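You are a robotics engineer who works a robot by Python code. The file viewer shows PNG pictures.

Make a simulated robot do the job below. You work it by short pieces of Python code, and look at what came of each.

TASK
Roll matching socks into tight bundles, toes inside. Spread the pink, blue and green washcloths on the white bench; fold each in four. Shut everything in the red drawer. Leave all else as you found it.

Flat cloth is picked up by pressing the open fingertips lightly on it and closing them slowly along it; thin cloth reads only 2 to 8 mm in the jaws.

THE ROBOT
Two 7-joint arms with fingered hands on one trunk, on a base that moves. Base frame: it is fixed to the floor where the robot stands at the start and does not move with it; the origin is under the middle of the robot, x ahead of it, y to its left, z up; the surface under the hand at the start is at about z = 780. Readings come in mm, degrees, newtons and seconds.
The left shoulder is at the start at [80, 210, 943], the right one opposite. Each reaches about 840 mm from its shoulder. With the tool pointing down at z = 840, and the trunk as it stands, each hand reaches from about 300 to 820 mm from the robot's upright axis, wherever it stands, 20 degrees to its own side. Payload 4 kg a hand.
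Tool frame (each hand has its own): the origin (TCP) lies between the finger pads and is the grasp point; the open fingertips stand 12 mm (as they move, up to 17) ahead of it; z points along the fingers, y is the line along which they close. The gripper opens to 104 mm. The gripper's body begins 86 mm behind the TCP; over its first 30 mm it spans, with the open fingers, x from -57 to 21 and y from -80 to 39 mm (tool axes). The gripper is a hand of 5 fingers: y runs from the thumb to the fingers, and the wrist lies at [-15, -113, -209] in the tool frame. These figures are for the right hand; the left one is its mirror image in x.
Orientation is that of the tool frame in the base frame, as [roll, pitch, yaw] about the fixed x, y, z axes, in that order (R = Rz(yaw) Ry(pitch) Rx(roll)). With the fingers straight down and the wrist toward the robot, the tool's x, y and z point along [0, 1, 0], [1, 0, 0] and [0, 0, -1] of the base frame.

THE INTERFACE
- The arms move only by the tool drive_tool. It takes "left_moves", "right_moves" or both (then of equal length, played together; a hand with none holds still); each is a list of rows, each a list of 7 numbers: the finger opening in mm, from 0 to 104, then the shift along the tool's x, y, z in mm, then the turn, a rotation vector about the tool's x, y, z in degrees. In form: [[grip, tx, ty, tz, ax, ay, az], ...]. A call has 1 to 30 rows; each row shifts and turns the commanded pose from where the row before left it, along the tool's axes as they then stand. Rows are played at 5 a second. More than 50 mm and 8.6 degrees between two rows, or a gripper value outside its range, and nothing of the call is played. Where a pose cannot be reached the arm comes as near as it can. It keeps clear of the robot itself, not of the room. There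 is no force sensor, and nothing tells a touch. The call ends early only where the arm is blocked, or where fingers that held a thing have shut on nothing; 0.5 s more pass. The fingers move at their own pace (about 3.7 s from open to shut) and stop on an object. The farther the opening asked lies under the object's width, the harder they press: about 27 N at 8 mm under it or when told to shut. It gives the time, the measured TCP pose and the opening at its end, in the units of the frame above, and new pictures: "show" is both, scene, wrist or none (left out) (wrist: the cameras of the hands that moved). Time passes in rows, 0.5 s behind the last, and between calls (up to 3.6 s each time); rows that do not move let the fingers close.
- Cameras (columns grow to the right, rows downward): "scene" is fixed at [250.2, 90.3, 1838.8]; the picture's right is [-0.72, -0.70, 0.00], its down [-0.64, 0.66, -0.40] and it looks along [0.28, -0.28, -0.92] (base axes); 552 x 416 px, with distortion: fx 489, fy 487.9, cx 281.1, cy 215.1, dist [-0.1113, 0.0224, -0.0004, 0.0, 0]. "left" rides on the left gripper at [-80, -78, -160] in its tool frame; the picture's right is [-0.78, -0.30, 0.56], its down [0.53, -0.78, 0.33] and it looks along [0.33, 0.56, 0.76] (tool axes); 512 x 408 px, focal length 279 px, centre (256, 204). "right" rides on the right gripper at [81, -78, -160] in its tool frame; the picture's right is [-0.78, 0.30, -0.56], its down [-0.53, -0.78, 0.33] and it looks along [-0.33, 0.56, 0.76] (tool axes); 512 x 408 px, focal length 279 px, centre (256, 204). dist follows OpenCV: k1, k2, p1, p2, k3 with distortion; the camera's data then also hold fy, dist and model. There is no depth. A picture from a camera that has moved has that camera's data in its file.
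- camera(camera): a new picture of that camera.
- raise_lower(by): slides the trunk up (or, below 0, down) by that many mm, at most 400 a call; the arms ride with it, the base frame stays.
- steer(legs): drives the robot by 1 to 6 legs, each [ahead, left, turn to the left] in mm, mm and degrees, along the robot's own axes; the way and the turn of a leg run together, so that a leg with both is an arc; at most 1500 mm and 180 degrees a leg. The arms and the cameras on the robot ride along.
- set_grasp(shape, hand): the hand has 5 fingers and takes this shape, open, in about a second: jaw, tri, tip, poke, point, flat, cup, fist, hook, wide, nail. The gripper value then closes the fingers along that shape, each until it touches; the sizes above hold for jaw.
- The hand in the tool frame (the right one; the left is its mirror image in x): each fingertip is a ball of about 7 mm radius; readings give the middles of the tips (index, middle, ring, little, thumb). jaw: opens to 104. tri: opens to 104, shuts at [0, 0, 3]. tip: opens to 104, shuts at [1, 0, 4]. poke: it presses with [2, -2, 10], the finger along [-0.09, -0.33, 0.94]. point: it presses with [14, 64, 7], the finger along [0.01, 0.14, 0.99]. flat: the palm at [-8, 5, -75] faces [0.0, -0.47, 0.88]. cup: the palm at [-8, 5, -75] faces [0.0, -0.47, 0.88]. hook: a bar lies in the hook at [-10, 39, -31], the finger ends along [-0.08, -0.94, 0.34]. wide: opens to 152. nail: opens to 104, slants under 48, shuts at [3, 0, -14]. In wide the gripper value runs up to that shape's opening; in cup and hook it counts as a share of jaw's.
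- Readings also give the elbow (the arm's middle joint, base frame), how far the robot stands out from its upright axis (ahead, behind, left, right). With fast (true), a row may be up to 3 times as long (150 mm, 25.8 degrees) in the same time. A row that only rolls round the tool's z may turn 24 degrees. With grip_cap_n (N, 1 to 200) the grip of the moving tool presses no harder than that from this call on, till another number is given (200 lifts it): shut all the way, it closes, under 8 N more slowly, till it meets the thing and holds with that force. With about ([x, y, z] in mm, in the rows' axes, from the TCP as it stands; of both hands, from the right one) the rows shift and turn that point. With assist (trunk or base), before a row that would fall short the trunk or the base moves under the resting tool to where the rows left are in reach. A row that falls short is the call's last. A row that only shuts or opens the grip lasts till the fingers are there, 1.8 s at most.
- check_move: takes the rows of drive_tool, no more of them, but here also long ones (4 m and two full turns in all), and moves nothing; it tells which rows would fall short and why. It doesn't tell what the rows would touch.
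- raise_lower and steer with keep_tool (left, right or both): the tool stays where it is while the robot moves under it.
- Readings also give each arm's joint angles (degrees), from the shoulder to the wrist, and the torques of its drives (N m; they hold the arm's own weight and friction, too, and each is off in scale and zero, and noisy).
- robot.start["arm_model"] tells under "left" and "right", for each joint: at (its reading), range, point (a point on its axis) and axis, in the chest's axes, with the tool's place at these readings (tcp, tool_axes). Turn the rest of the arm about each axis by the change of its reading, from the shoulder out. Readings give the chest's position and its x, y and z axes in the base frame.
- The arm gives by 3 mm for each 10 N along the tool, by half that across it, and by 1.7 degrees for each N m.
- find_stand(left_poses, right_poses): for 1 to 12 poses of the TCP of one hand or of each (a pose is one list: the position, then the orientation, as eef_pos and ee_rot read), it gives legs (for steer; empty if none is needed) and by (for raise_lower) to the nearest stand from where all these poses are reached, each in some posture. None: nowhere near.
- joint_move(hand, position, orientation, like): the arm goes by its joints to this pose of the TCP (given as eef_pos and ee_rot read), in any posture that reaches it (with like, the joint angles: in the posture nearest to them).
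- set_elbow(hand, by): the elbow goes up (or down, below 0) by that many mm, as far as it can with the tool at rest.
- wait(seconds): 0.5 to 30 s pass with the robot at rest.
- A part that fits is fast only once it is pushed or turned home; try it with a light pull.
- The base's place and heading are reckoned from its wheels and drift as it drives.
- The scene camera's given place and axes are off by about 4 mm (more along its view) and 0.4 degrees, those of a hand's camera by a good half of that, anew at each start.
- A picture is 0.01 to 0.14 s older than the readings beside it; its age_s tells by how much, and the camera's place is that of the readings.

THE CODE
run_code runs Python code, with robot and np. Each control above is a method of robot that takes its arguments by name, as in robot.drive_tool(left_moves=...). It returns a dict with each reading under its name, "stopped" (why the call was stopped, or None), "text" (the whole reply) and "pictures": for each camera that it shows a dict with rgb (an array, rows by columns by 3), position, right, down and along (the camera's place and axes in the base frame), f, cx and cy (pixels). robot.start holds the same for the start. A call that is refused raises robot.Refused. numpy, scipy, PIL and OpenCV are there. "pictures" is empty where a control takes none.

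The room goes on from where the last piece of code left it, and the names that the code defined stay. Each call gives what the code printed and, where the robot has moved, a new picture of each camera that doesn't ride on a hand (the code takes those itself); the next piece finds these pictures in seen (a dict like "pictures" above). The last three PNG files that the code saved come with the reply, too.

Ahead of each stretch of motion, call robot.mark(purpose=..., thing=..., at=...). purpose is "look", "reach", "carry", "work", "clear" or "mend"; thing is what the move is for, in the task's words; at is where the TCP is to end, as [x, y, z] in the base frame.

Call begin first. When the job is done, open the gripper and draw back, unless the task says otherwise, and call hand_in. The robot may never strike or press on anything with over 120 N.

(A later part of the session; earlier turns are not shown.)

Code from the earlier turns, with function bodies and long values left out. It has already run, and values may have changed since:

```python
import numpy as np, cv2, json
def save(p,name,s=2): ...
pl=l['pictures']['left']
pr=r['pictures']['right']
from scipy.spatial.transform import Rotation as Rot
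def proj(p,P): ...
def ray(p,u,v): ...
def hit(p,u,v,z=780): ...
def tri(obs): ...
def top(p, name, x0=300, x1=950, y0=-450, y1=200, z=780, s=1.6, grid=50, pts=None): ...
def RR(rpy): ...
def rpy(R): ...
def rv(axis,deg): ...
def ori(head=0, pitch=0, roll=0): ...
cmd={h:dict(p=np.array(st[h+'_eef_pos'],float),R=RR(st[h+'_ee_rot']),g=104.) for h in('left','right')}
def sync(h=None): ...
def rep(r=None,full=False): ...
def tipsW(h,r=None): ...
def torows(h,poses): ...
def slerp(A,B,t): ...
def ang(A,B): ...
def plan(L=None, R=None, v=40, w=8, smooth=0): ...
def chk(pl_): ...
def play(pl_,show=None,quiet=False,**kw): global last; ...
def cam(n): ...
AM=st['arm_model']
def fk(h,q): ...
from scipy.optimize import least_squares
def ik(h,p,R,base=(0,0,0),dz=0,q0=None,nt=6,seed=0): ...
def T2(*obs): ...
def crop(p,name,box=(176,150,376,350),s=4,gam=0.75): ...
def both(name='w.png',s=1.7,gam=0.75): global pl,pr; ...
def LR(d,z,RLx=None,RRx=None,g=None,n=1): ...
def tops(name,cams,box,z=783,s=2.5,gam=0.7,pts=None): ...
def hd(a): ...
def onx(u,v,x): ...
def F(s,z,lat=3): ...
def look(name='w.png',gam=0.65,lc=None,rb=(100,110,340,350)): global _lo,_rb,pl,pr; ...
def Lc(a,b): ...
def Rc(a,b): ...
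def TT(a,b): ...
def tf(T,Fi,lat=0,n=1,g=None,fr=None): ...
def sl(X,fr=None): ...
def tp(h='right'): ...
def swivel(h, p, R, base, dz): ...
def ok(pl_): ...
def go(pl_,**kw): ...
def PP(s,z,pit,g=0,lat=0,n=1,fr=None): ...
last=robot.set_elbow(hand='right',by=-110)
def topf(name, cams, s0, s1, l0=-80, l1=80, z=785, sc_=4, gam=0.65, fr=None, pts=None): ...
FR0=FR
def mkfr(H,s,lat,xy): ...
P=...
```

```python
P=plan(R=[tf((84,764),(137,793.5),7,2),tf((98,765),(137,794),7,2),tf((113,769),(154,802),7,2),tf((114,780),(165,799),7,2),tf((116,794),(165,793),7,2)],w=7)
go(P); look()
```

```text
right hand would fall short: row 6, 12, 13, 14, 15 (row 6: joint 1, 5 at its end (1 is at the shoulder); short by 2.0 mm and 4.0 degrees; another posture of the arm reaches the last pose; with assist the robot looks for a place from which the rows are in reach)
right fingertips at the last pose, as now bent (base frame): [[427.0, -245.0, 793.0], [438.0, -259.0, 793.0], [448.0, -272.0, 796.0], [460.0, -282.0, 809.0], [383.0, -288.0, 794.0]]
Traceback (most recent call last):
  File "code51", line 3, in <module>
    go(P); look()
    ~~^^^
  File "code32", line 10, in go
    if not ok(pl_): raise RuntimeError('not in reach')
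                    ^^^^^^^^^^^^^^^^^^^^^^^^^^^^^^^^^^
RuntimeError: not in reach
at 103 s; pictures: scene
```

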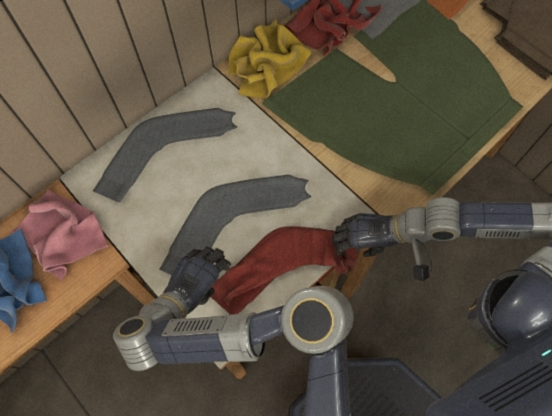

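```python
def simik(h,poses,base,dz,q0):
    m=AM[h]; lo,hi=np.array(m['range']).T; mid=(lo+hi)/2; half=(hi-lo)/2
    C=np.array([base[0]+2,base[1]-1.6,943.2+dz]); Bm=rv([0,0,1],base[2]); q=np.array(q0,float); out=[]
    for p,R,*_ in poses:
        pc=Bm.T@(np.asarray(p,float)-C); Rc=Bm.T@R; qp=q.copy()
        def f(x):
            a,S,_=fk(h,x); return np.r_[a-pc,np.degrees(Rot.from_matrix(S@Rc.T).as_rotvec())*3,0.004*(x-qp),0.5*((x-mid)/half)**4]
        s=least_squares(f,np.clip(q,lo+.1,hi-.1),bounds=(lo,hi),max_nfev=25); q=s.x
        out.append((np.linalg.norm(s.fun[:6]),q.copy(),Bm@fk(h,q)[2][3]+C))
    return out
cyc=[PP(110,790,p) for p in (8,20,32,44,56,44,32,20)]+[PP(120+k*7,808,p) for k,p in enumerate((8,-4,-16,-28,-40,-52))]+[PP(160,808,p) for p in (-40,-20,0,20)]
for b,dz in [((7,-72,0),110),((-120,-72,0),110),((-120,-160,0),110),((-80,-200,0),110),((-120,-160,0),20),((-150,-220,0),60),((-60,-160,-20),60)]:
    o=simik('right',cyc,b,dz,[70,70,-95,110,80,-40,0]); Q=np.array([x[1] for x in o])
    print(b,dz,'err',round(max(x[0] for x in o),1),'min',np.round(Q.min(0)),'max',np.round(Q.max(0)),'step',np.round(abs(np.diff(Q,axis=0)).max()),'elb z',round(min(x[2][2] for x in o)))
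```

```text
(7, -72, 0) 110 err 48.3 min [  31.   65. -129.   84.   68.  -92. -116.] max [107. 123. -90. 128. 164.   4.  17.] step 89.0 elb z 937
(-120, -72, 0) 110 err 0.0 min [  13.   31. -102.   43.   69.  -98.  -94.] max [105.  92. -79. 106. 125. -26.   1.] step 30.0 elb z 797
(-120, -160, 0) 110 err 0.0 min [  -0.   30. -112.   33.   52.  -99.  -99.] max [101.  91. -85. 111. 127.  -9.  16.] step 51.0 elb z 799
(-80, -200, 0) 110 err 10.2 min [  -0.   41. -139.   45.   39.  -96.  -62.] max [ 93. 124. -87. 119. 164.  30.  41.] step 77.0 elb z 833
(-120, -160, 0) 20 err 0.0 min [  -1.   35. -103.   32.   60. -107.  -56.] max [ 92. 101. -72. 118. 105. -22.  17.] step 38.0 elb z 719
(-150, -220, 0) 60 err 7.2 min [ -20.   24.  -94.    2.   41. -105.  -58.] max [ 78.  94. -74. 110.  93. -19.  26.] step 52.0 elb z 730
(-60, -160, -20) 60 err 0.0 min [ -27.   20.  -99.   21.   54. -105.  -68.] max [ 73.  96. -72. 113.  98. -30.  17.] step 39.0 elb z 723
at 103 s; pictures: none, as the robot has not moved
```

```python
robot.mark(purpose='work',thing='red socks, room for the arm',at=last['right_eef_pos'])
last=robot.steer(legs=[[-115,-10,-12]],keep_tool='both'); rep()
last=robot.raise_lower(by=-60,keep_tool='both'); rep(); tp()
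P=plan(R=[tf((84,764),(137,793.5),7,2),tf((114,765),(137,793.5),7,4),tf((114,778),(142,804),7,2),tf((114,787),(142,819),7,2),tf((114,789),(133,815),7,2)],w=7)
print(ok(P)); look()
```

```text
t 106.1 stopped None base [-110.1, -74.8, -11.8] chest [-104.2, -72.5, 1054.5]
  left [530.1 -19.7 883.2] err [ 1.8  0.7 -1. ] aerr [-0.3  0.2  0.2] gap 42.7 q [-14, 100, 110, 66, -53, -100, -113] elb [271.0, -25.0, 1112.0]
  right [ 383.  -288.5  792. ] err [ 3.5  0.6 -0.5] aerr [ 0.  -0.1  0.2] gap 46.3 q [53, 84, -100, 97, 88, -35, -8] elb [39.0, -571.0, 1026.0]
t 107.8 stopped None base [-110.0, -74.8, -11.8] chest [-104.6, -72.2, 996.0]
  left [529.9 -19.3 884. ] err [ 1.6  1.1 -0.2] aerr [-0.2  0.1  0.1] gap 42.7 q [-14, 106, 107, 66, -56, -103, -108] elb [263.0, -24.0, 1085.0]
  right [ 382.8 -288.1  792.7] err [3.3 1.  0.2] aerr [ 0.  -0.1  0.2] gap 46.3 q [53, 90, -93, 99, 94, -41, -6] elb [37.0, -573.0, 997.0]
  tips s,lat,z (idx,mid,ring,lit,th): [[139.7, 0.9, 794.1], [139.3, 18.4, 793.9], [139.5, 35.2, 796.3], [139.9, 50.0, 809.6], [79.1, 7.9, 785.4]] gap 46.3 err [3.3 1.  0.2] q [53, 90, -93, 99, 94, -41, -6] elb [37.0, -573.0, 997.0] t 107.8
True
at 108 s; pictures: scene, w.png
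```

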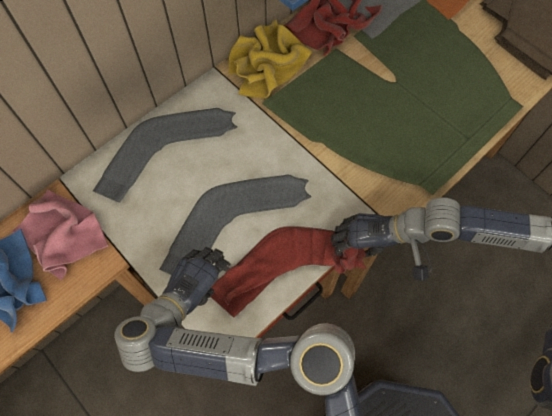

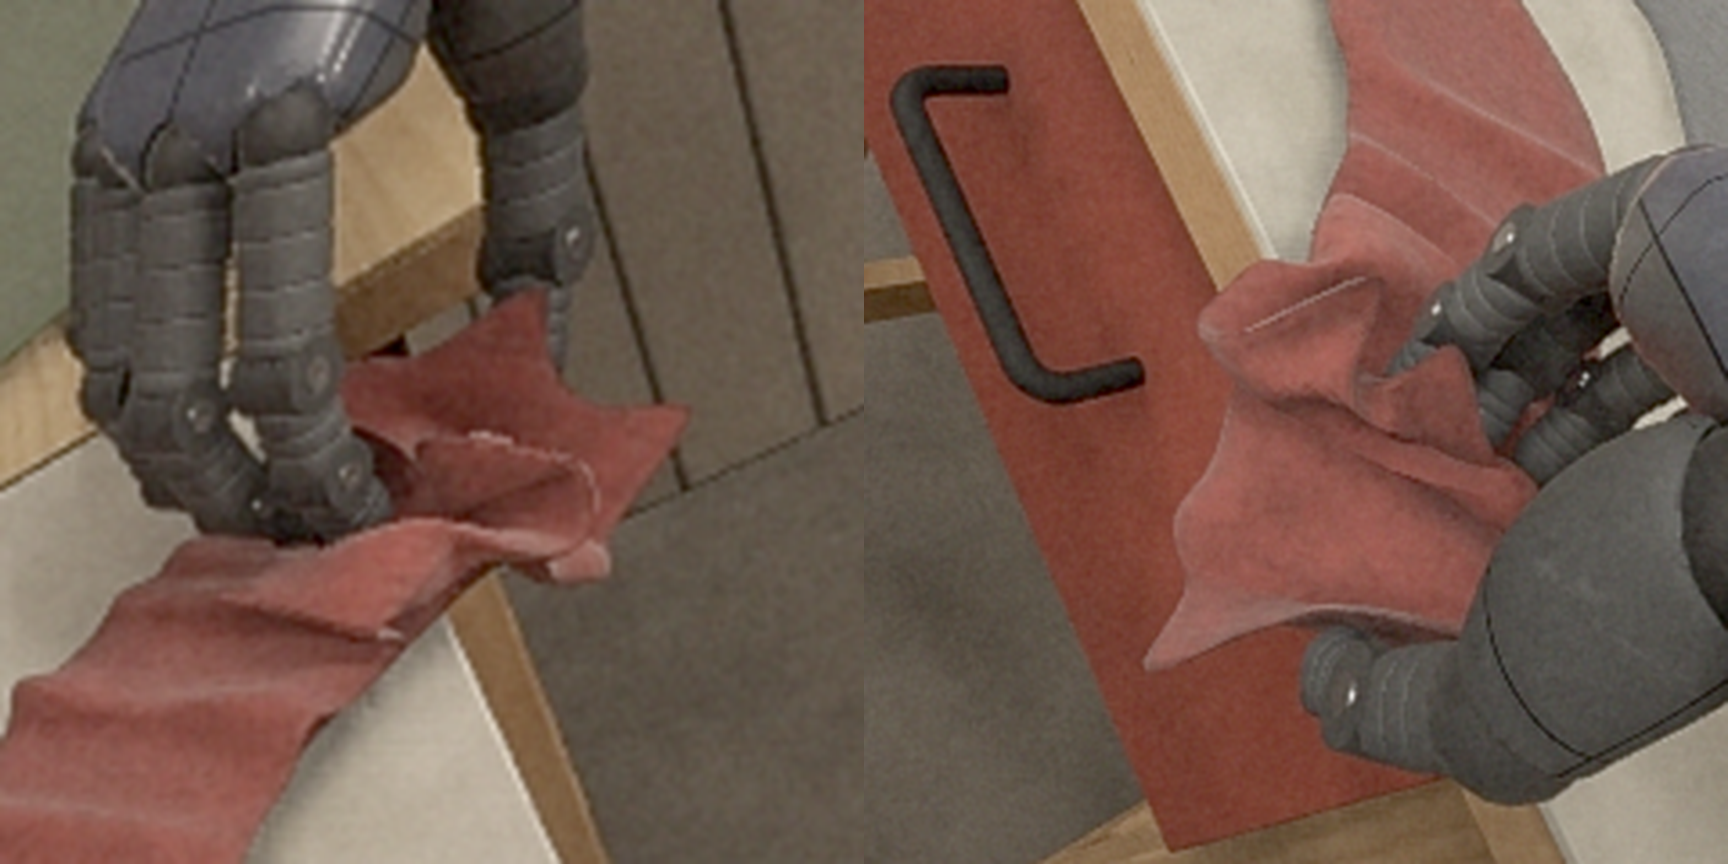

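```python
cmd['right']['p']+=[3.0,1.0,0.0]; cmd['left']['p']+=[1.6,1.0,-0.2]
print('lower near tip',TT((690,408),(1147,665)))
print('lower near shoulder',TT((607,565),(1180,510)))
print('upper near tip',TT((490,436),(1370,278)), 'upper near fold',TT((598,510),(1200,325)))
print('lower far tip ray',[np.round(sl(hit(pl,*Lc(545,288),z))) for z in (780,790,800,810)])
print('lower notch ray L',[np.round(sl(hit(pl,*Lc(575,395),z))) for z in (770,780,790,800)])
for z in (770,780,790,800): print(z,[np.round(sl(hit(pr,*Rc(*b),z))) for b in [(1310,605),(1400,615),(1455,350),(1370,378)]])
print('edge',hit(pr,*Rc(1140,0),780),hit(pr,*Rc(1268,255),780),hit(pl,*Lc(447,625),780))
sc=cam('scene'); tops('a.png',[pl,pr,sc],(300,700,-400,80),s=1.25)
```

```text
lower near tip (array([ 338.6, -287.3,  766. ]), array([ 74.8, -20.6, 766. ]), [[1.1, 0.0], [1.7, -0.2]])
lower near shoulder (array([ 364.8, -262.9,  754.7]), array([110.5, -23.8, 754.7]), [[0.9, 0.1], [1.2, -0.1]])
upper near tip (array([ 381.7, -244.3,  812.3]), array([135.3, -28. , 812.3]), [[-3.2, -0.7], [-4.9, 0.2]]) upper near fold (array([ 367.2, -236.4,  786.5]), array([128.7, -43.1, 786.5]), [[1.1, 0.1], [1.6, -0.1]])
lower far tip ray [array([ 46.,  31., 780.]), array([ 60.,  17., 790.]), array([ 75.,   4., 800.]), array([ 89.,  -9., 810.])]
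lower notch ray L [array([ 73.,   7., 770.]), array([ 85.,  -5., 780.]), array([ 98., -17., 790.]), array([111., -28., 800.])]
770 [array([ 97.,   3., 770.]), array([105.,  23., 770.]), array([179.,  20., 770.]), array([155.,  -0., 770.])]
780 [array([ 92.,  -2., 780.]), array([ 99.,  17., 780.]), array([169.,  14., 780.]), array([146.,  -5., 780.])]
790 [array([ 86.,  -6., 790.]), array([ 93.,  12., 790.]), array([158.,   9., 790.]), array([137.,  -9., 790.])]
800 [array([ 81., -11., 800.]), array([ 87.,   6., 800.]), array([148.,   3., 800.]), array([128., -13., 800.])]
edge [ 398.5 -153.9  780. ] [ 395.7 -222.5  780. ] [ 398.5 -233.5  780. ]
at 108 s; pictures: a.png
```

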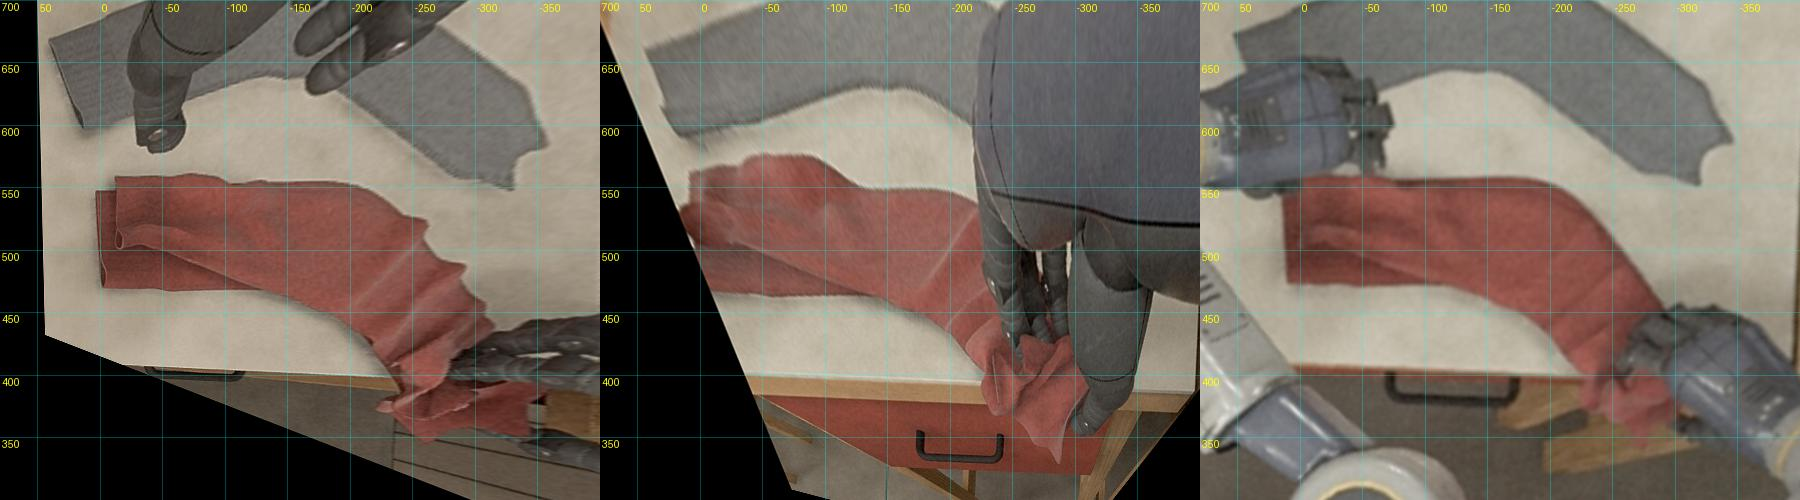

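```python
def cycle(H,xy,lat):
    fr=mkfr(H,120,12,xy)
    return [PP(110,795,p,lat=lat,fr=fr) for p in (8,20,32,44,50,44,32,20)]+[PP(115+k*3,815,p,lat=lat,fr=fr) for k,p in enumerate((8,-4,-16,-28,-40,-50))]+[PP(150,830,p,lat=lat+np.sign(lat-12)*d,fr=fr) for p,d in ((-45,60),(-25,140),(0,170),(20,150),(40,80))]
for b,dz,H,xy in [((-110,-75,-12),50,35,(395,-275)),((-110,-75,-12),50,15,(380,-225)),((-90,-250,0),50,35,(395,-275)),((-65,-380,15),50,35,(395,-275)),((-80,-260,5),50,20,(385,-240)),((-110,-75,-12),50,0,(360,-200))]:
    print(b,dz,H)
    for h,lat,q0 in (('left',-8,[-50,70,80,90,-80,-50,0]),('right',32,[50,70,-80,90,80,-50,0])):
        o=simik(h,cycle(H,xy,lat),b,dz,q0); Q=np.array([x[1] for x in o])
        print('   ',h,'err',round(max(x[0] for x in o),1),'min',np.round(Q.min(0)),'max',np.round(Q.max(0)),'step',np.round(abs(np.diff(Q,axis=0)).max()),'elb@50',np.round(o[4][2]),'elb@-50',np.round(o[13][2]))
```

```text
(-110, -75, -12) 50 35
    left err 0.0 min [ -93.   49.   39.   41. -119.  -98.   26.] max [-45. 103. 100. 104. -94. -83.  89.] step 28.0 elb@50 [  20. -130.  817.] elb@-50 [ 158. -144. 1045.]
    right err 5.3 min [ -11.   29. -100.    2.   69. -104.  -58.] max [ 65.  97. -51. 102.  99. -42.  -2.] step 33.0 elb@50 [ -62. -436.  728.] elb@-50 [ 216. -361. 1033.]
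(-110, -75, -12) 50 15
    left err 0.0 min [ -88.   27.   17.   47. -103. -101.   -9.] max [-43. 103. 101. 120. -72. -72.  69.] step 33.0 elb@50 [ 20.  -6. 718.] elb@-50 [ 166. -139. 1048.]
    right err 0.0 min [  -2.   36. -105.   25.   -7. -104.   -2.] max [ 76.  98. -75. 120. 104. -23.  49.] step 29.0 elb@50 [ -88. -476.  753.] elb@-50 [ 214. -368. 1036.]
(-90, -250, 0) 50 35
    left err 0.0 min [ -93.   26.   20.   63. -103.  -99.   -3.] max [-49. 104. 100. 124. -81. -77.  70.] step 33.0 elb@50 [  14. -164.  720.] elb@-50 [ 167. -274. 1058.]
    right err 0.0 min [  -3.   33. -106.   31.   21. -103.   -4.] max [ 80.  99. -77. 121. 105. -19.  40.] step 26.0 elb@50 [   2. -631.  747.] elb@-50 [ 287. -465. 1042.]
(-65, -380, 15) 50 35
    left err 0.0 min [-102.   14.    7.   60. -105. -100.  -28.] max [-48. 103. 100. 130. -61. -64.  64.] step 44.0 elb@50 [ -12. -201.  697.] elb@-50 [ 192. -335. 1056.]
    right err 0.0 min [   2.   44. -120.   46.  -41. -101.   17.] max [ 60. 101. -79. 127. 108. -47.  92.] step 39.0 elb@50 [ 260. -741.  848.] elb@-50 [ 359. -516. 1043.]
(-80, -260, 5) 50 20
    left err 0.1 min [ -91.   10.    4.   59. -105. -100.  -35.] max [-48. 103. 100. 131. -54. -66.  63.] step 53.0 elb@50 [ -4. -75. 694.] elb@-50 [ 178. -263. 1056.]
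    right err 0.0 min [   5.   47. -122.   52.  -41. -101.   24.] max [ 62. 101. -79. 128. 109. -53.  94.] step 43.0 elb@50 [ 200. -655.  851.] elb@-50 [ 314. -484. 1044.]
(-110, -75, -12) 50 0
    left err 0.0 min [ -98.   11.    8.   50. -105. -101.  -37.] max [-44. 102. 101. 126. -50. -52.  62.] step 50.0 elb@50 [ 17.  77. 695.] elb@-50 [ 158. -143. 1050.]
    right err 0.0 min [   4.   47. -119.   46.  -37. -101.   23.] max [ 60. 101. -77. 125. 108. -55.  96.] step 43.0 elb@50 [  64. -530.  865.] elb@-50 [ 205. -398. 1040.]
at 108 s; pictures: none, as the robot has not moved
```

```python
robot.mark(purpose='mend',thing='red socks, toes',at=PP(132,800,0)[0].tolist())
print(sl(cmd['right']['p']))
P=plan(R=[tf((84,774),(140,793.5),7,2),tf((92,771),(140,793.5),7,2),tf((103,779),(140,794),7,2),tf((112,790),(141,795),7,2),tf((118,797),(141,797),7,2,g=9)],w=7)
go(P); look()
```

```text
[109.    7.1 792.5]
  tips s,lat,z (idx,mid,ring,lit,th): [[140.4, 1.4, 798.3], [142.1, 18.4, 797.9], [139.3, 34.5, 801.5], [140.8, 47.9, 812.7], [118.9, 6.9, 798.5]] gap 12.6 err [ 0.1 -0.2  0.2] q [45, 94, -92, 93, 96, -48, -4] elb [74.0, -555.0, 1015.0] t 110.8
at 111 s; pictures: scene, w.png
```

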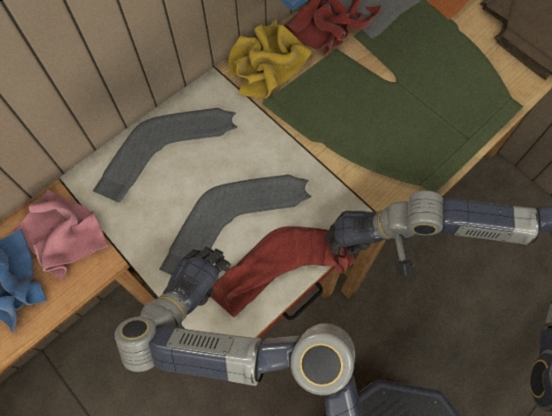

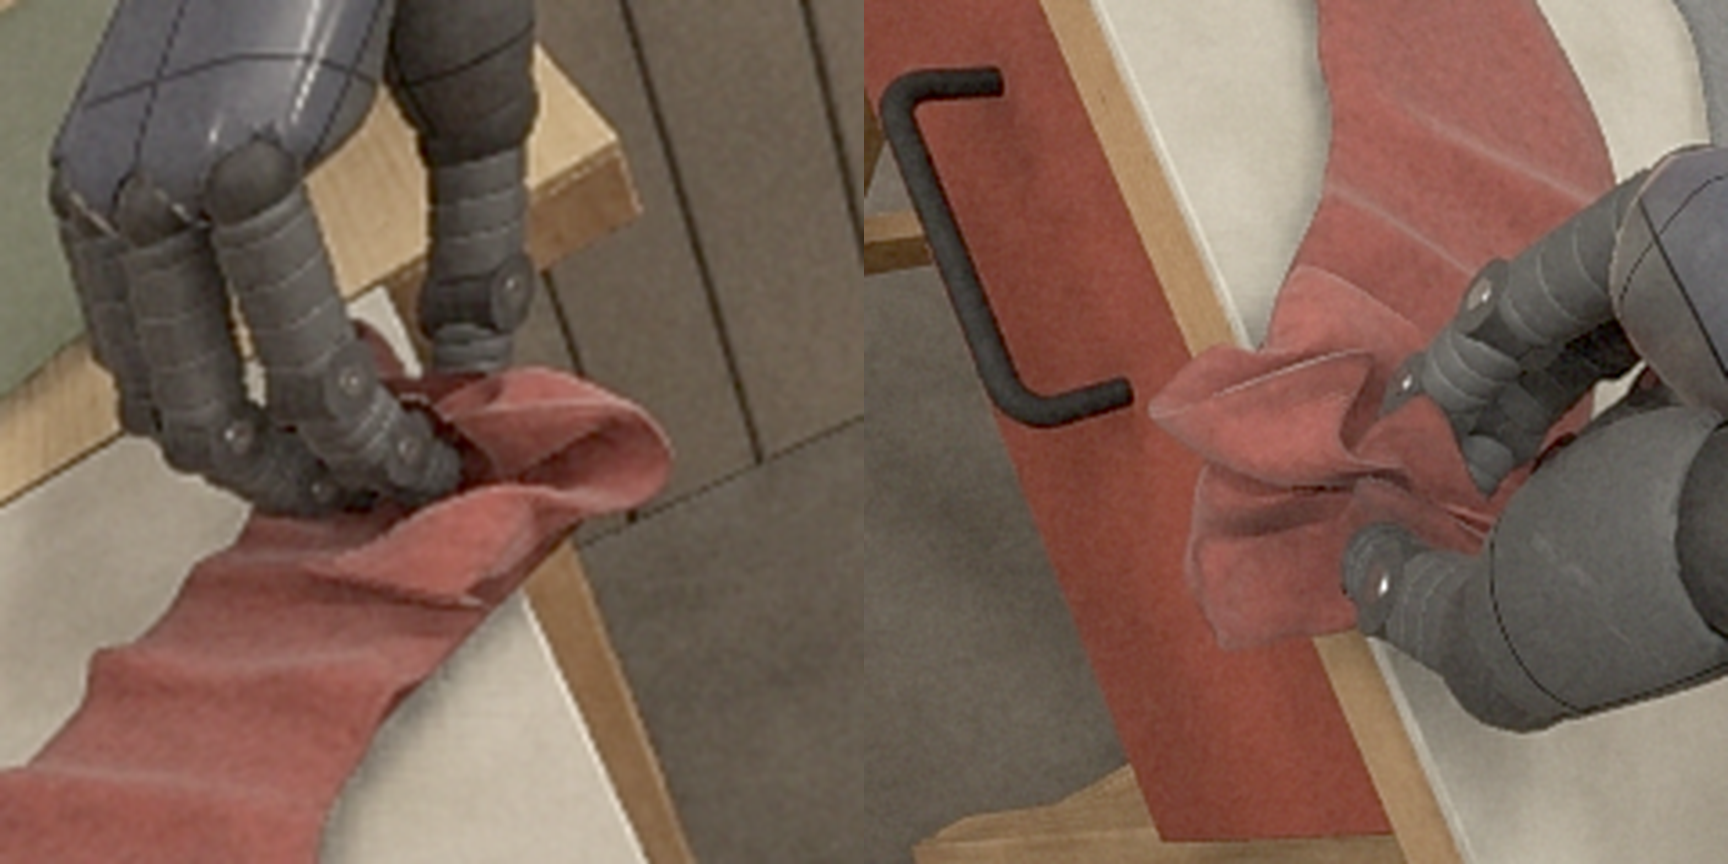

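```python
prA=pr; A_tip=Rc(1225,650); A_sh=Rc(1187,565)
P=plan(R=[tf((100,799),(141,794),7,3),tf((72,785),(141,793.5),7,5),tf((68,745),(141,793.5),7,4)],w=7)
go(P); look(rb=(100,140,340,380))
```

```text
tips s,lat,z (idx,mid,ring,lit,th): [[139.8, 1.0, 793.6], [140.4, 18.6, 793.9], [139.2, 35.9, 796.7], [131.7, 49.6, 807.9], [68.5, 8.5, 745.6]] gap 74.4 err [ 0.6 -0.7  0.2] q [70, 63, -94, 103, 100, -27, -40] elb [-53.0, -561.0, 859.0] t 114.0
at 114 s; pictures: scene, w.png
```

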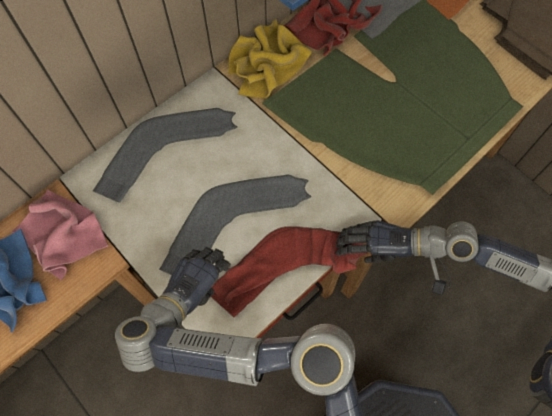

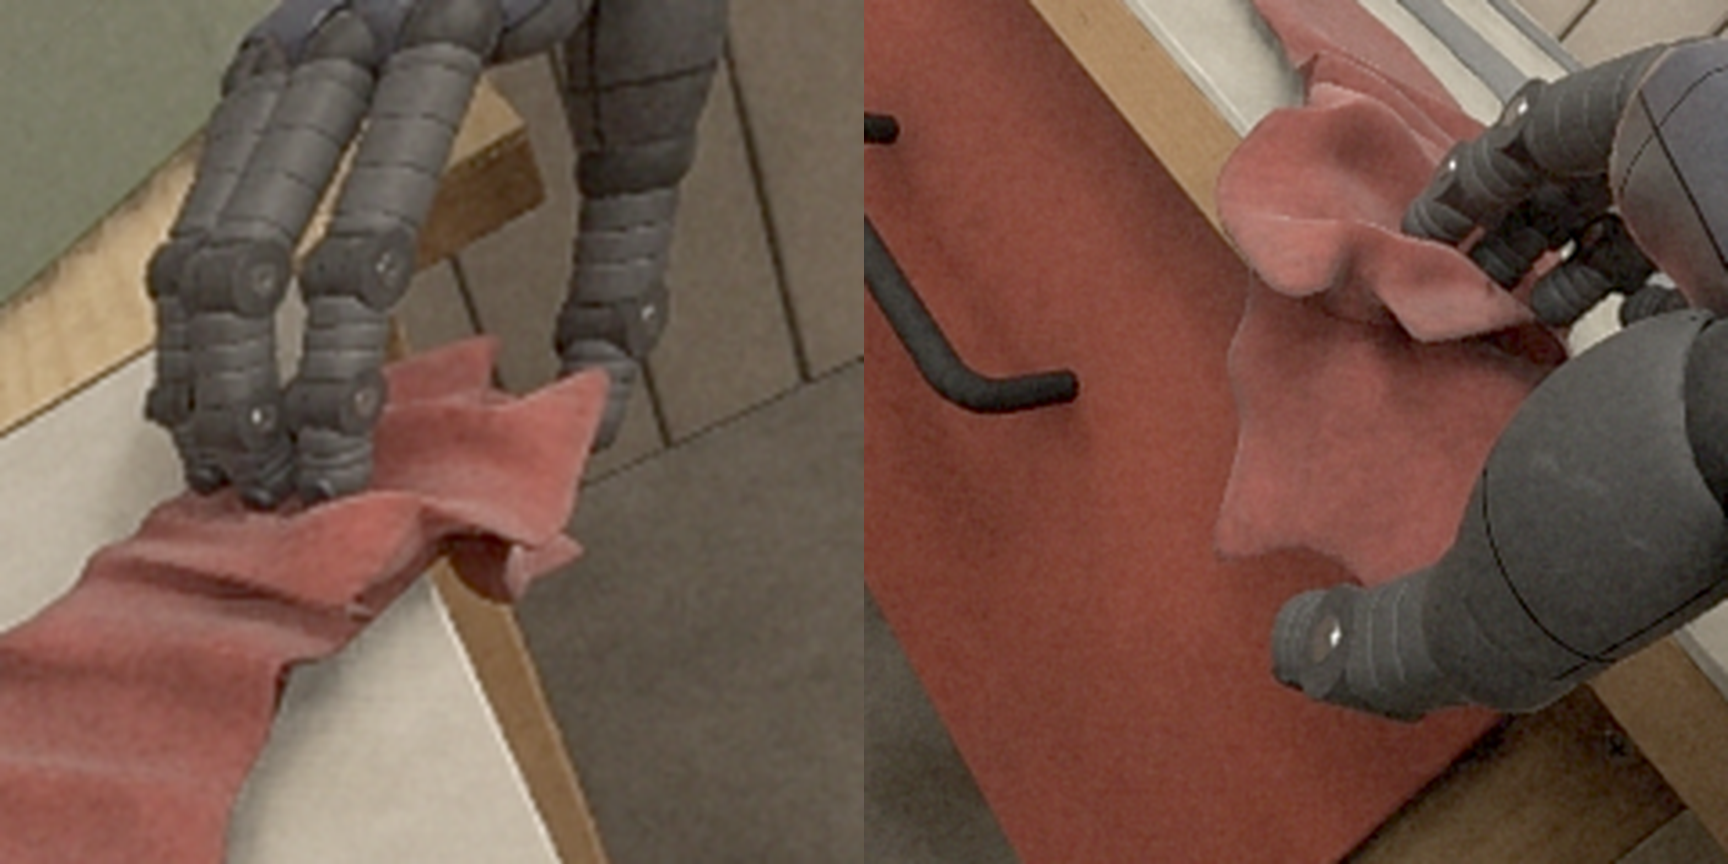

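```python
print('lower near tip',TT((581,548),(1218,560)), tri([(prA,*A_tip),(pr,*Rc(1218,560))]))
print('upper near tip',TT((607,371),(1300,295)),'far',TT((497,338),(1420,340)))
X,e=tri([(prA,*(100+(1325-864)/3.6,110+635/3.6)),(pr,*Rc(1305,548))]); print('notch',sl(X),e)
for z in (735,745,755): print(z,[np.round(sl(hit(pr,*Rc(*b),z))) for b in [(1305,548),(1360,583)]])
```

```text
lower near tip (array([ 363.8, -288.2,  730.2]), array([ 94.2,  -4.4, 730.2]), [[1.2, 0.4], [2.2, -0.3]]) (array([ 399.1, -282.8,  701.9]), [[-3.9, -2.5], [4.8, 1.9]])
upper near tip (array([ 353.7, -269. ,  784.2]), array([ 98. , -25.7, 784.2]), [[0.2, 0.0], [0.2, -0.0]]) far (array([ 365.8, -288. ,  791.6]), array([ 95.8,  -3.3, 791.6]), [[1.4, 0.8], [2.9, -0.6]])
notch [140.6  36.8 704.4] [[-4.8, -3.1], [5.8, 2.1]]
735 [array([102.,  10., 735.]), array([100.,  24., 735.])]
745 [array([ 89.,   4., 745.]), array([ 88.,  16., 745.])]
755 [array([ 77.,  -3., 755.]), array([ 75.,   9., 755.])]
at 114 s; pictures: none, as the robot has not moved
```

```python
P=plan(R=[tf((88,718),(160,799),7,4),tf((117,721),(176,799),7,3),tf((118,744),(168,799),7,3),tf((106,754),(150,799),7,2),tf((96,772),(142,794),7,2),tf((96,790),(142,793.5),7,2)],w=7)
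go(P); look(rb=(100,140,340,380))
```

```text
tips s,lat,z (idx,mid,ring,lit,th): [[134.6, 1.1, 794.0], [135.9, 18.9, 793.3], [132.6, 34.4, 795.7], [134.0, 50.2, 808.4], [104.2, 7.9, 792.0]] gap 21.7 err [ 0.7 -0.1  0.1] q [49, 97, -97, 96, 100, -40, -6] elb [57.0, -562.0, 1032.0] t 118.2
at 118 s; pictures: scene, w.png
```

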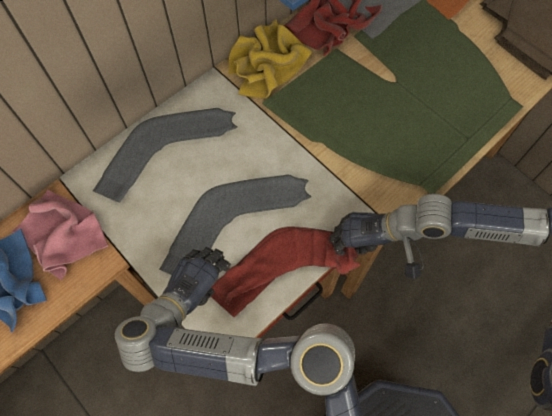

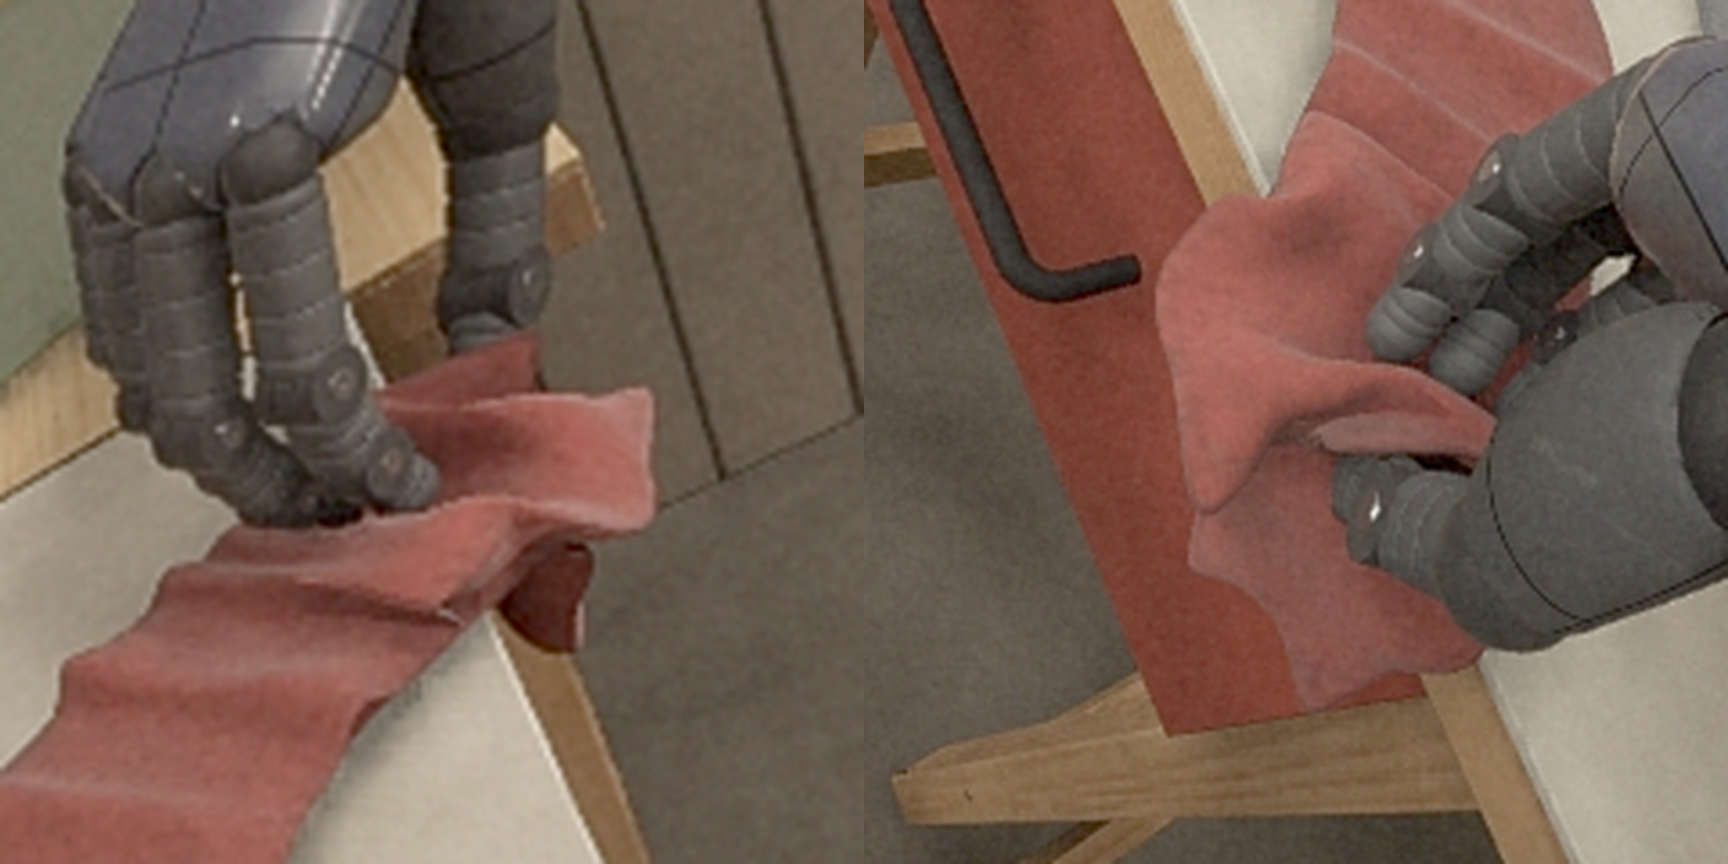

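```python
P=plan(R=[tf((84,788),(139,793),7,3),tf((80,785),(167,793),7,6),tf((78,762),(167,793.5),7,2)],w=7)
go(P); look(rb=(100,140,340,380))
```

```text
tips s,lat,z (idx,mid,ring,lit,th): [[167.2, 1.1, 793.5], [166.5, 18.7, 794.6], [166.4, 34.4, 796.3], [162.3, 50.4, 812.0], [77.6, 7.8, 761.4]] gap 77.6 err [ 1.   0.1 -0.2] q [57, 85, -98, 100, 95, -26, -13] elb [18.0, -579.0, 975.0] t 122.1
at 122 s; pictures: scene, w.png
```

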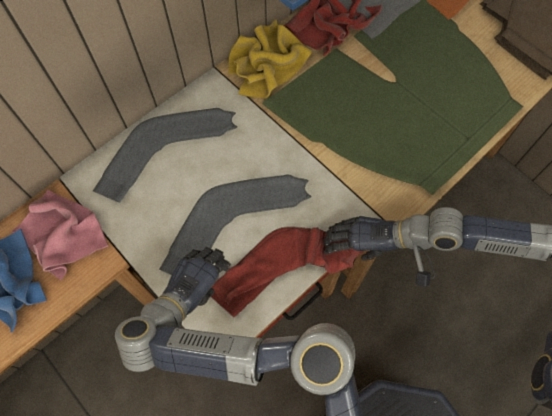

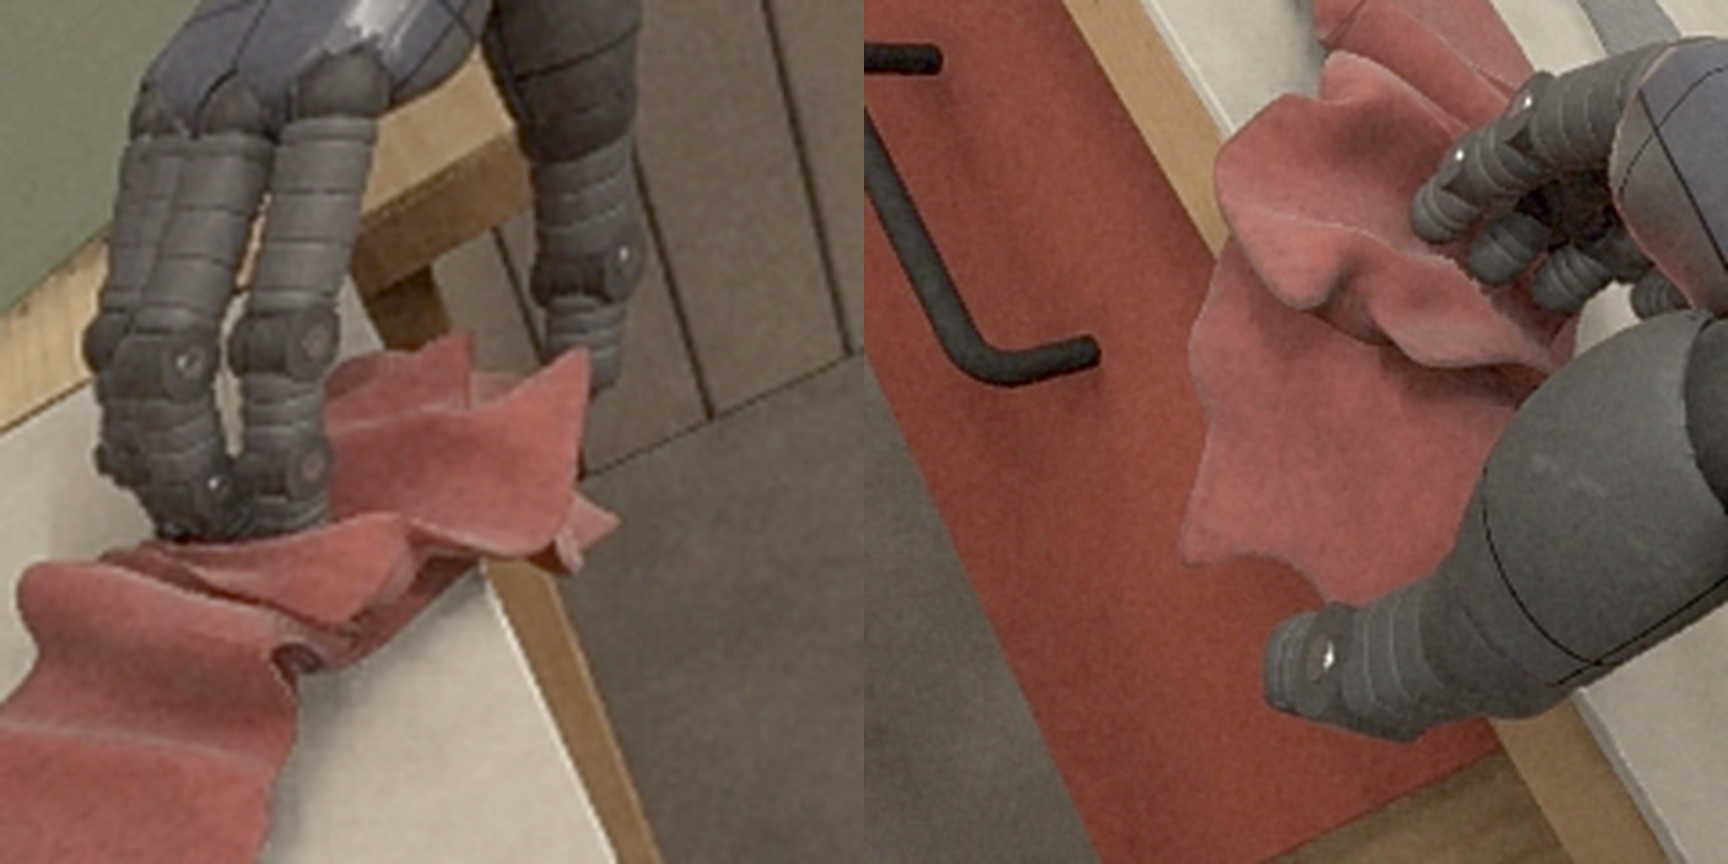

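```python
print('lower near tip',TT((619,519),(1185,567)))
print('upper near tip',TT((586,348),(1298,308)),'far',TT((468,330),(1425,365)))
for z in (750,760,770): print(z,[np.round(sl(hit(pr,*Rc(*b),z))) for b in [(1265,553),(1325,600),(1440,570)]])
```

```text
lower near tip (array([ 366.4, -279.5,  737.8]), array([101.5,  -9.6, 737.8]), [[0.7, 0.1], [1.1, -0.1]])
upper near tip (array([ 365.7, -258.2,  796.5]), array([114.1, -26.9, 796.5]), [[0.3, 0.0], [0.5, -0.0]]) far (array([ 380.2, -277.2,  802. ]), array([113.9,  -3. , 802. ]), [[1.3, 0.5], [2.4, -0.3]])
750 [array([103.,  -1., 750.]), array([100.,  14., 750.]), array([120.,  40., 750.])]
760 [array([ 96.,  -5., 760.]), array([ 93.,   8., 760.]), array([111.,  33., 760.])]
770 [array([ 89., -10., 770.]), array([ 86.,   3., 770.]), array([103.,  26., 770.])]
at 122 s; pictures: none, as the robot has not moved
```

```python
robot.mark(purpose='mend',thing='red socks, feet drawn straight',at=[535,-163,793])
h0=np.array([497,-190,0.]); hold=tf((78,762),(167,793.5),7); up=tf((78,764),(160,812),7)
RLp=ori(-72,2)
P=plan(L=[(h0+[5,40,850],ori(-73,10),42),(h0+[0,0,805],RLp,42),(h0+[0,0,792],RLp,42,2),(h0+45*hd(38)+[0,0,792],RLp,42,5)],R=[hold,up,up,up])
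go(P); look(rb=(100,140,340,380))
sc=cam('scene'); tops('a.png',[pl,pr,sc],(300,700,-400,80),s=1.25)
```

```text
tips s,lat,z (idx,mid,ring,lit,th): [[287.5, 25.2, 791.8], [303.4, 31.8, 792.3], [319.4, 37.2, 796.1], [333.2, 43.4, 808.2], [313.6, -24.8, 791.8]] gap 43.4 err [-0.4 -2.   3. ] q [-32, 97, 102, 53, -63, -80, -85] elb [215.0, -102.0, 1033.0] t 125.2
  tips s,lat,z (idx,mid,ring,lit,th): [[159.1, 1.0, 811.9], [158.0, 17.7, 812.8], [157.6, 34.3, 814.5], [150.7, 50.3, 829.2], [76.8, 7.6, 764.0]] gap 78.2 err [ 0.1 -0.4  0.2] q [64, 75, -96, 103, 99, -22, -27] elb [-20.0, -579.0, 918.0] t 125.2
at 126 s; pictures: scene, w.png, a.png
```

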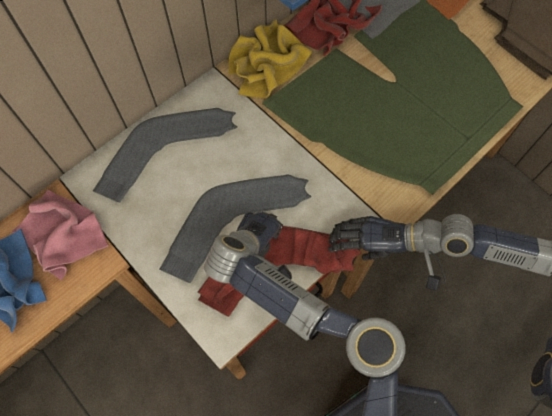

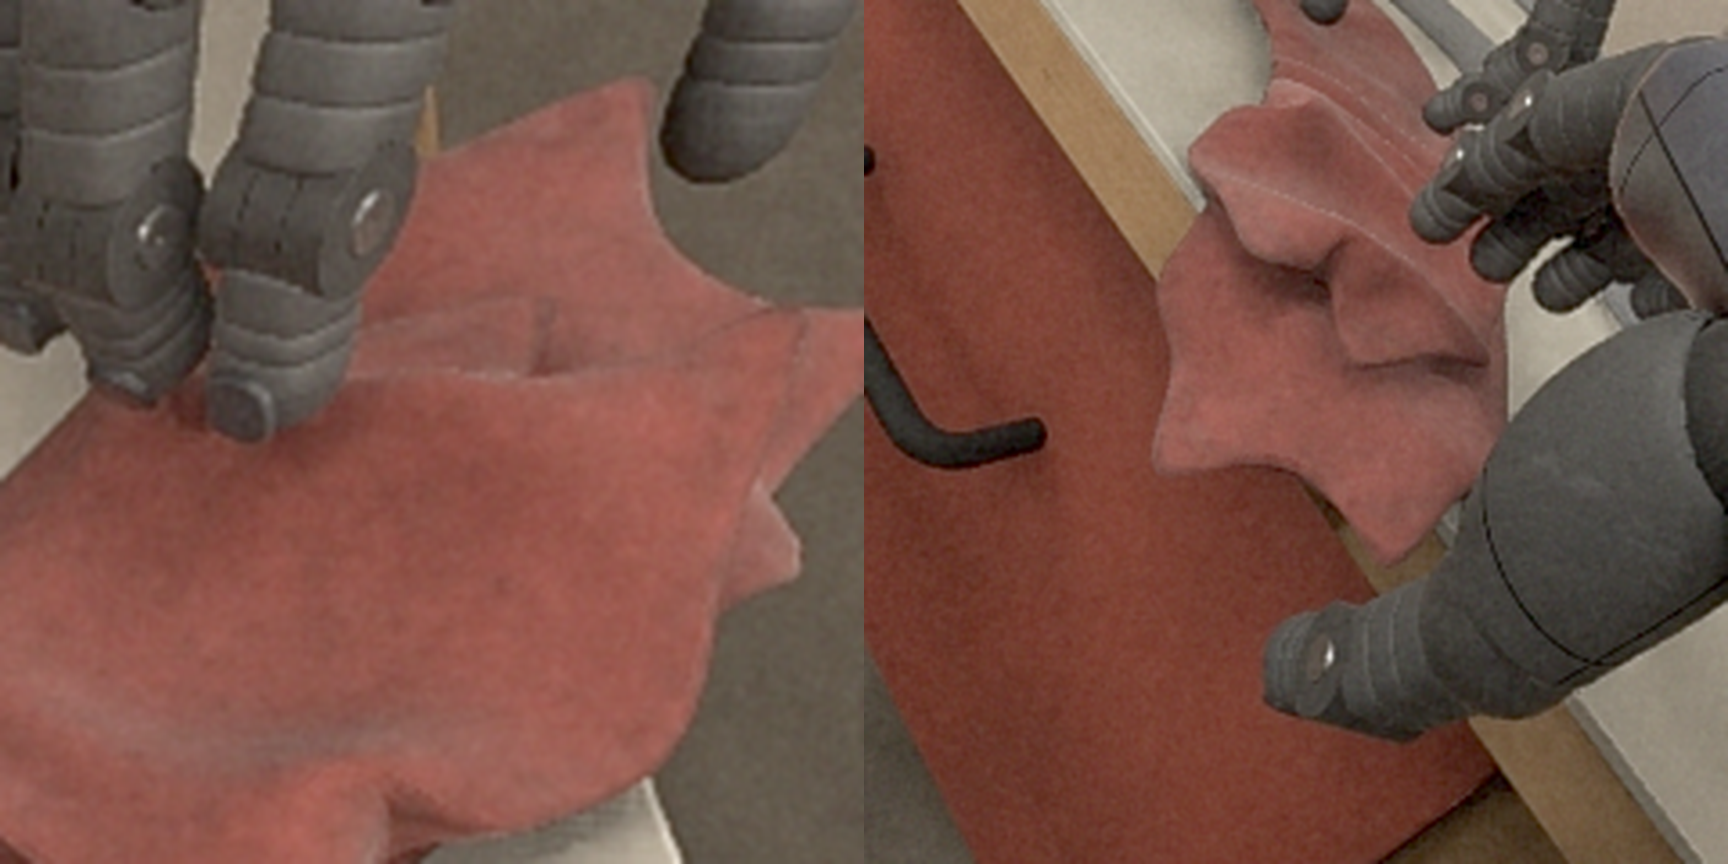

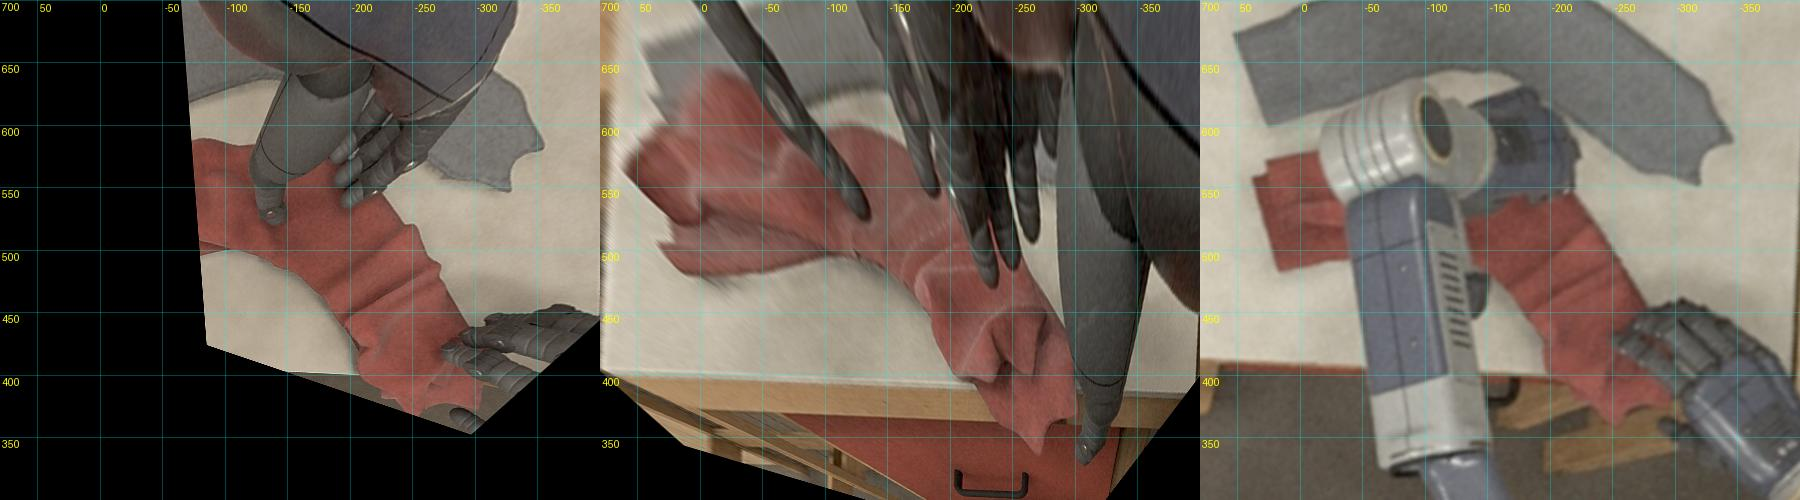

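```python
for n,a,b in [('lower far tip',(640,78),(1388,563)),('lower notch',(690,262),(1295,472)),('upper far tip',(545,298),(1352,365)),('upper near tip',(805,312),(1265,262)),('lower near shoulder',(800,565),(1158,285))]:
    print(n,TT(a,b))
FRb=mkfr(30,120,0,(392,-246))
topf('a.png',[pl,pr],60,330,l0=-110,l1=90,sc_=3.6,fr=FRb)
crop(pl,'b.png',(256,0,512,300),3.5,0.65)
```

```text
lower far tip (array([ 371. , -302.8,  781. ]), array([ 90.8,  11.5, 781. ]), [[1.3, 1.0], [1.8, 0.1]])
lower notch (array([ 373.7, -278.7,  774.2]), array([107.8,  -5.8, 774.2]), [[0.6, 0.3], [0.6, 0.1]])
upper far tip (array([ 390.6, -268.6,  788.3]), array([127.3,  -3.4, 788.3]), [[1.4, 1.0], [1.5, 0.1]])
upper near tip (array([ 375.3, -246. ,  795.8]), array([129.1, -30.6, 795.8]), [[0.1, 0.1], [0.1, 0.0]])
lower near shoulder (array([ 377.6, -231.9,  772.6]), array([139.7, -40.3, 772.6]), [[2.6, 1.1], [2.0, 0.5]])
at 126 s; pictures: a.png, b.png
```

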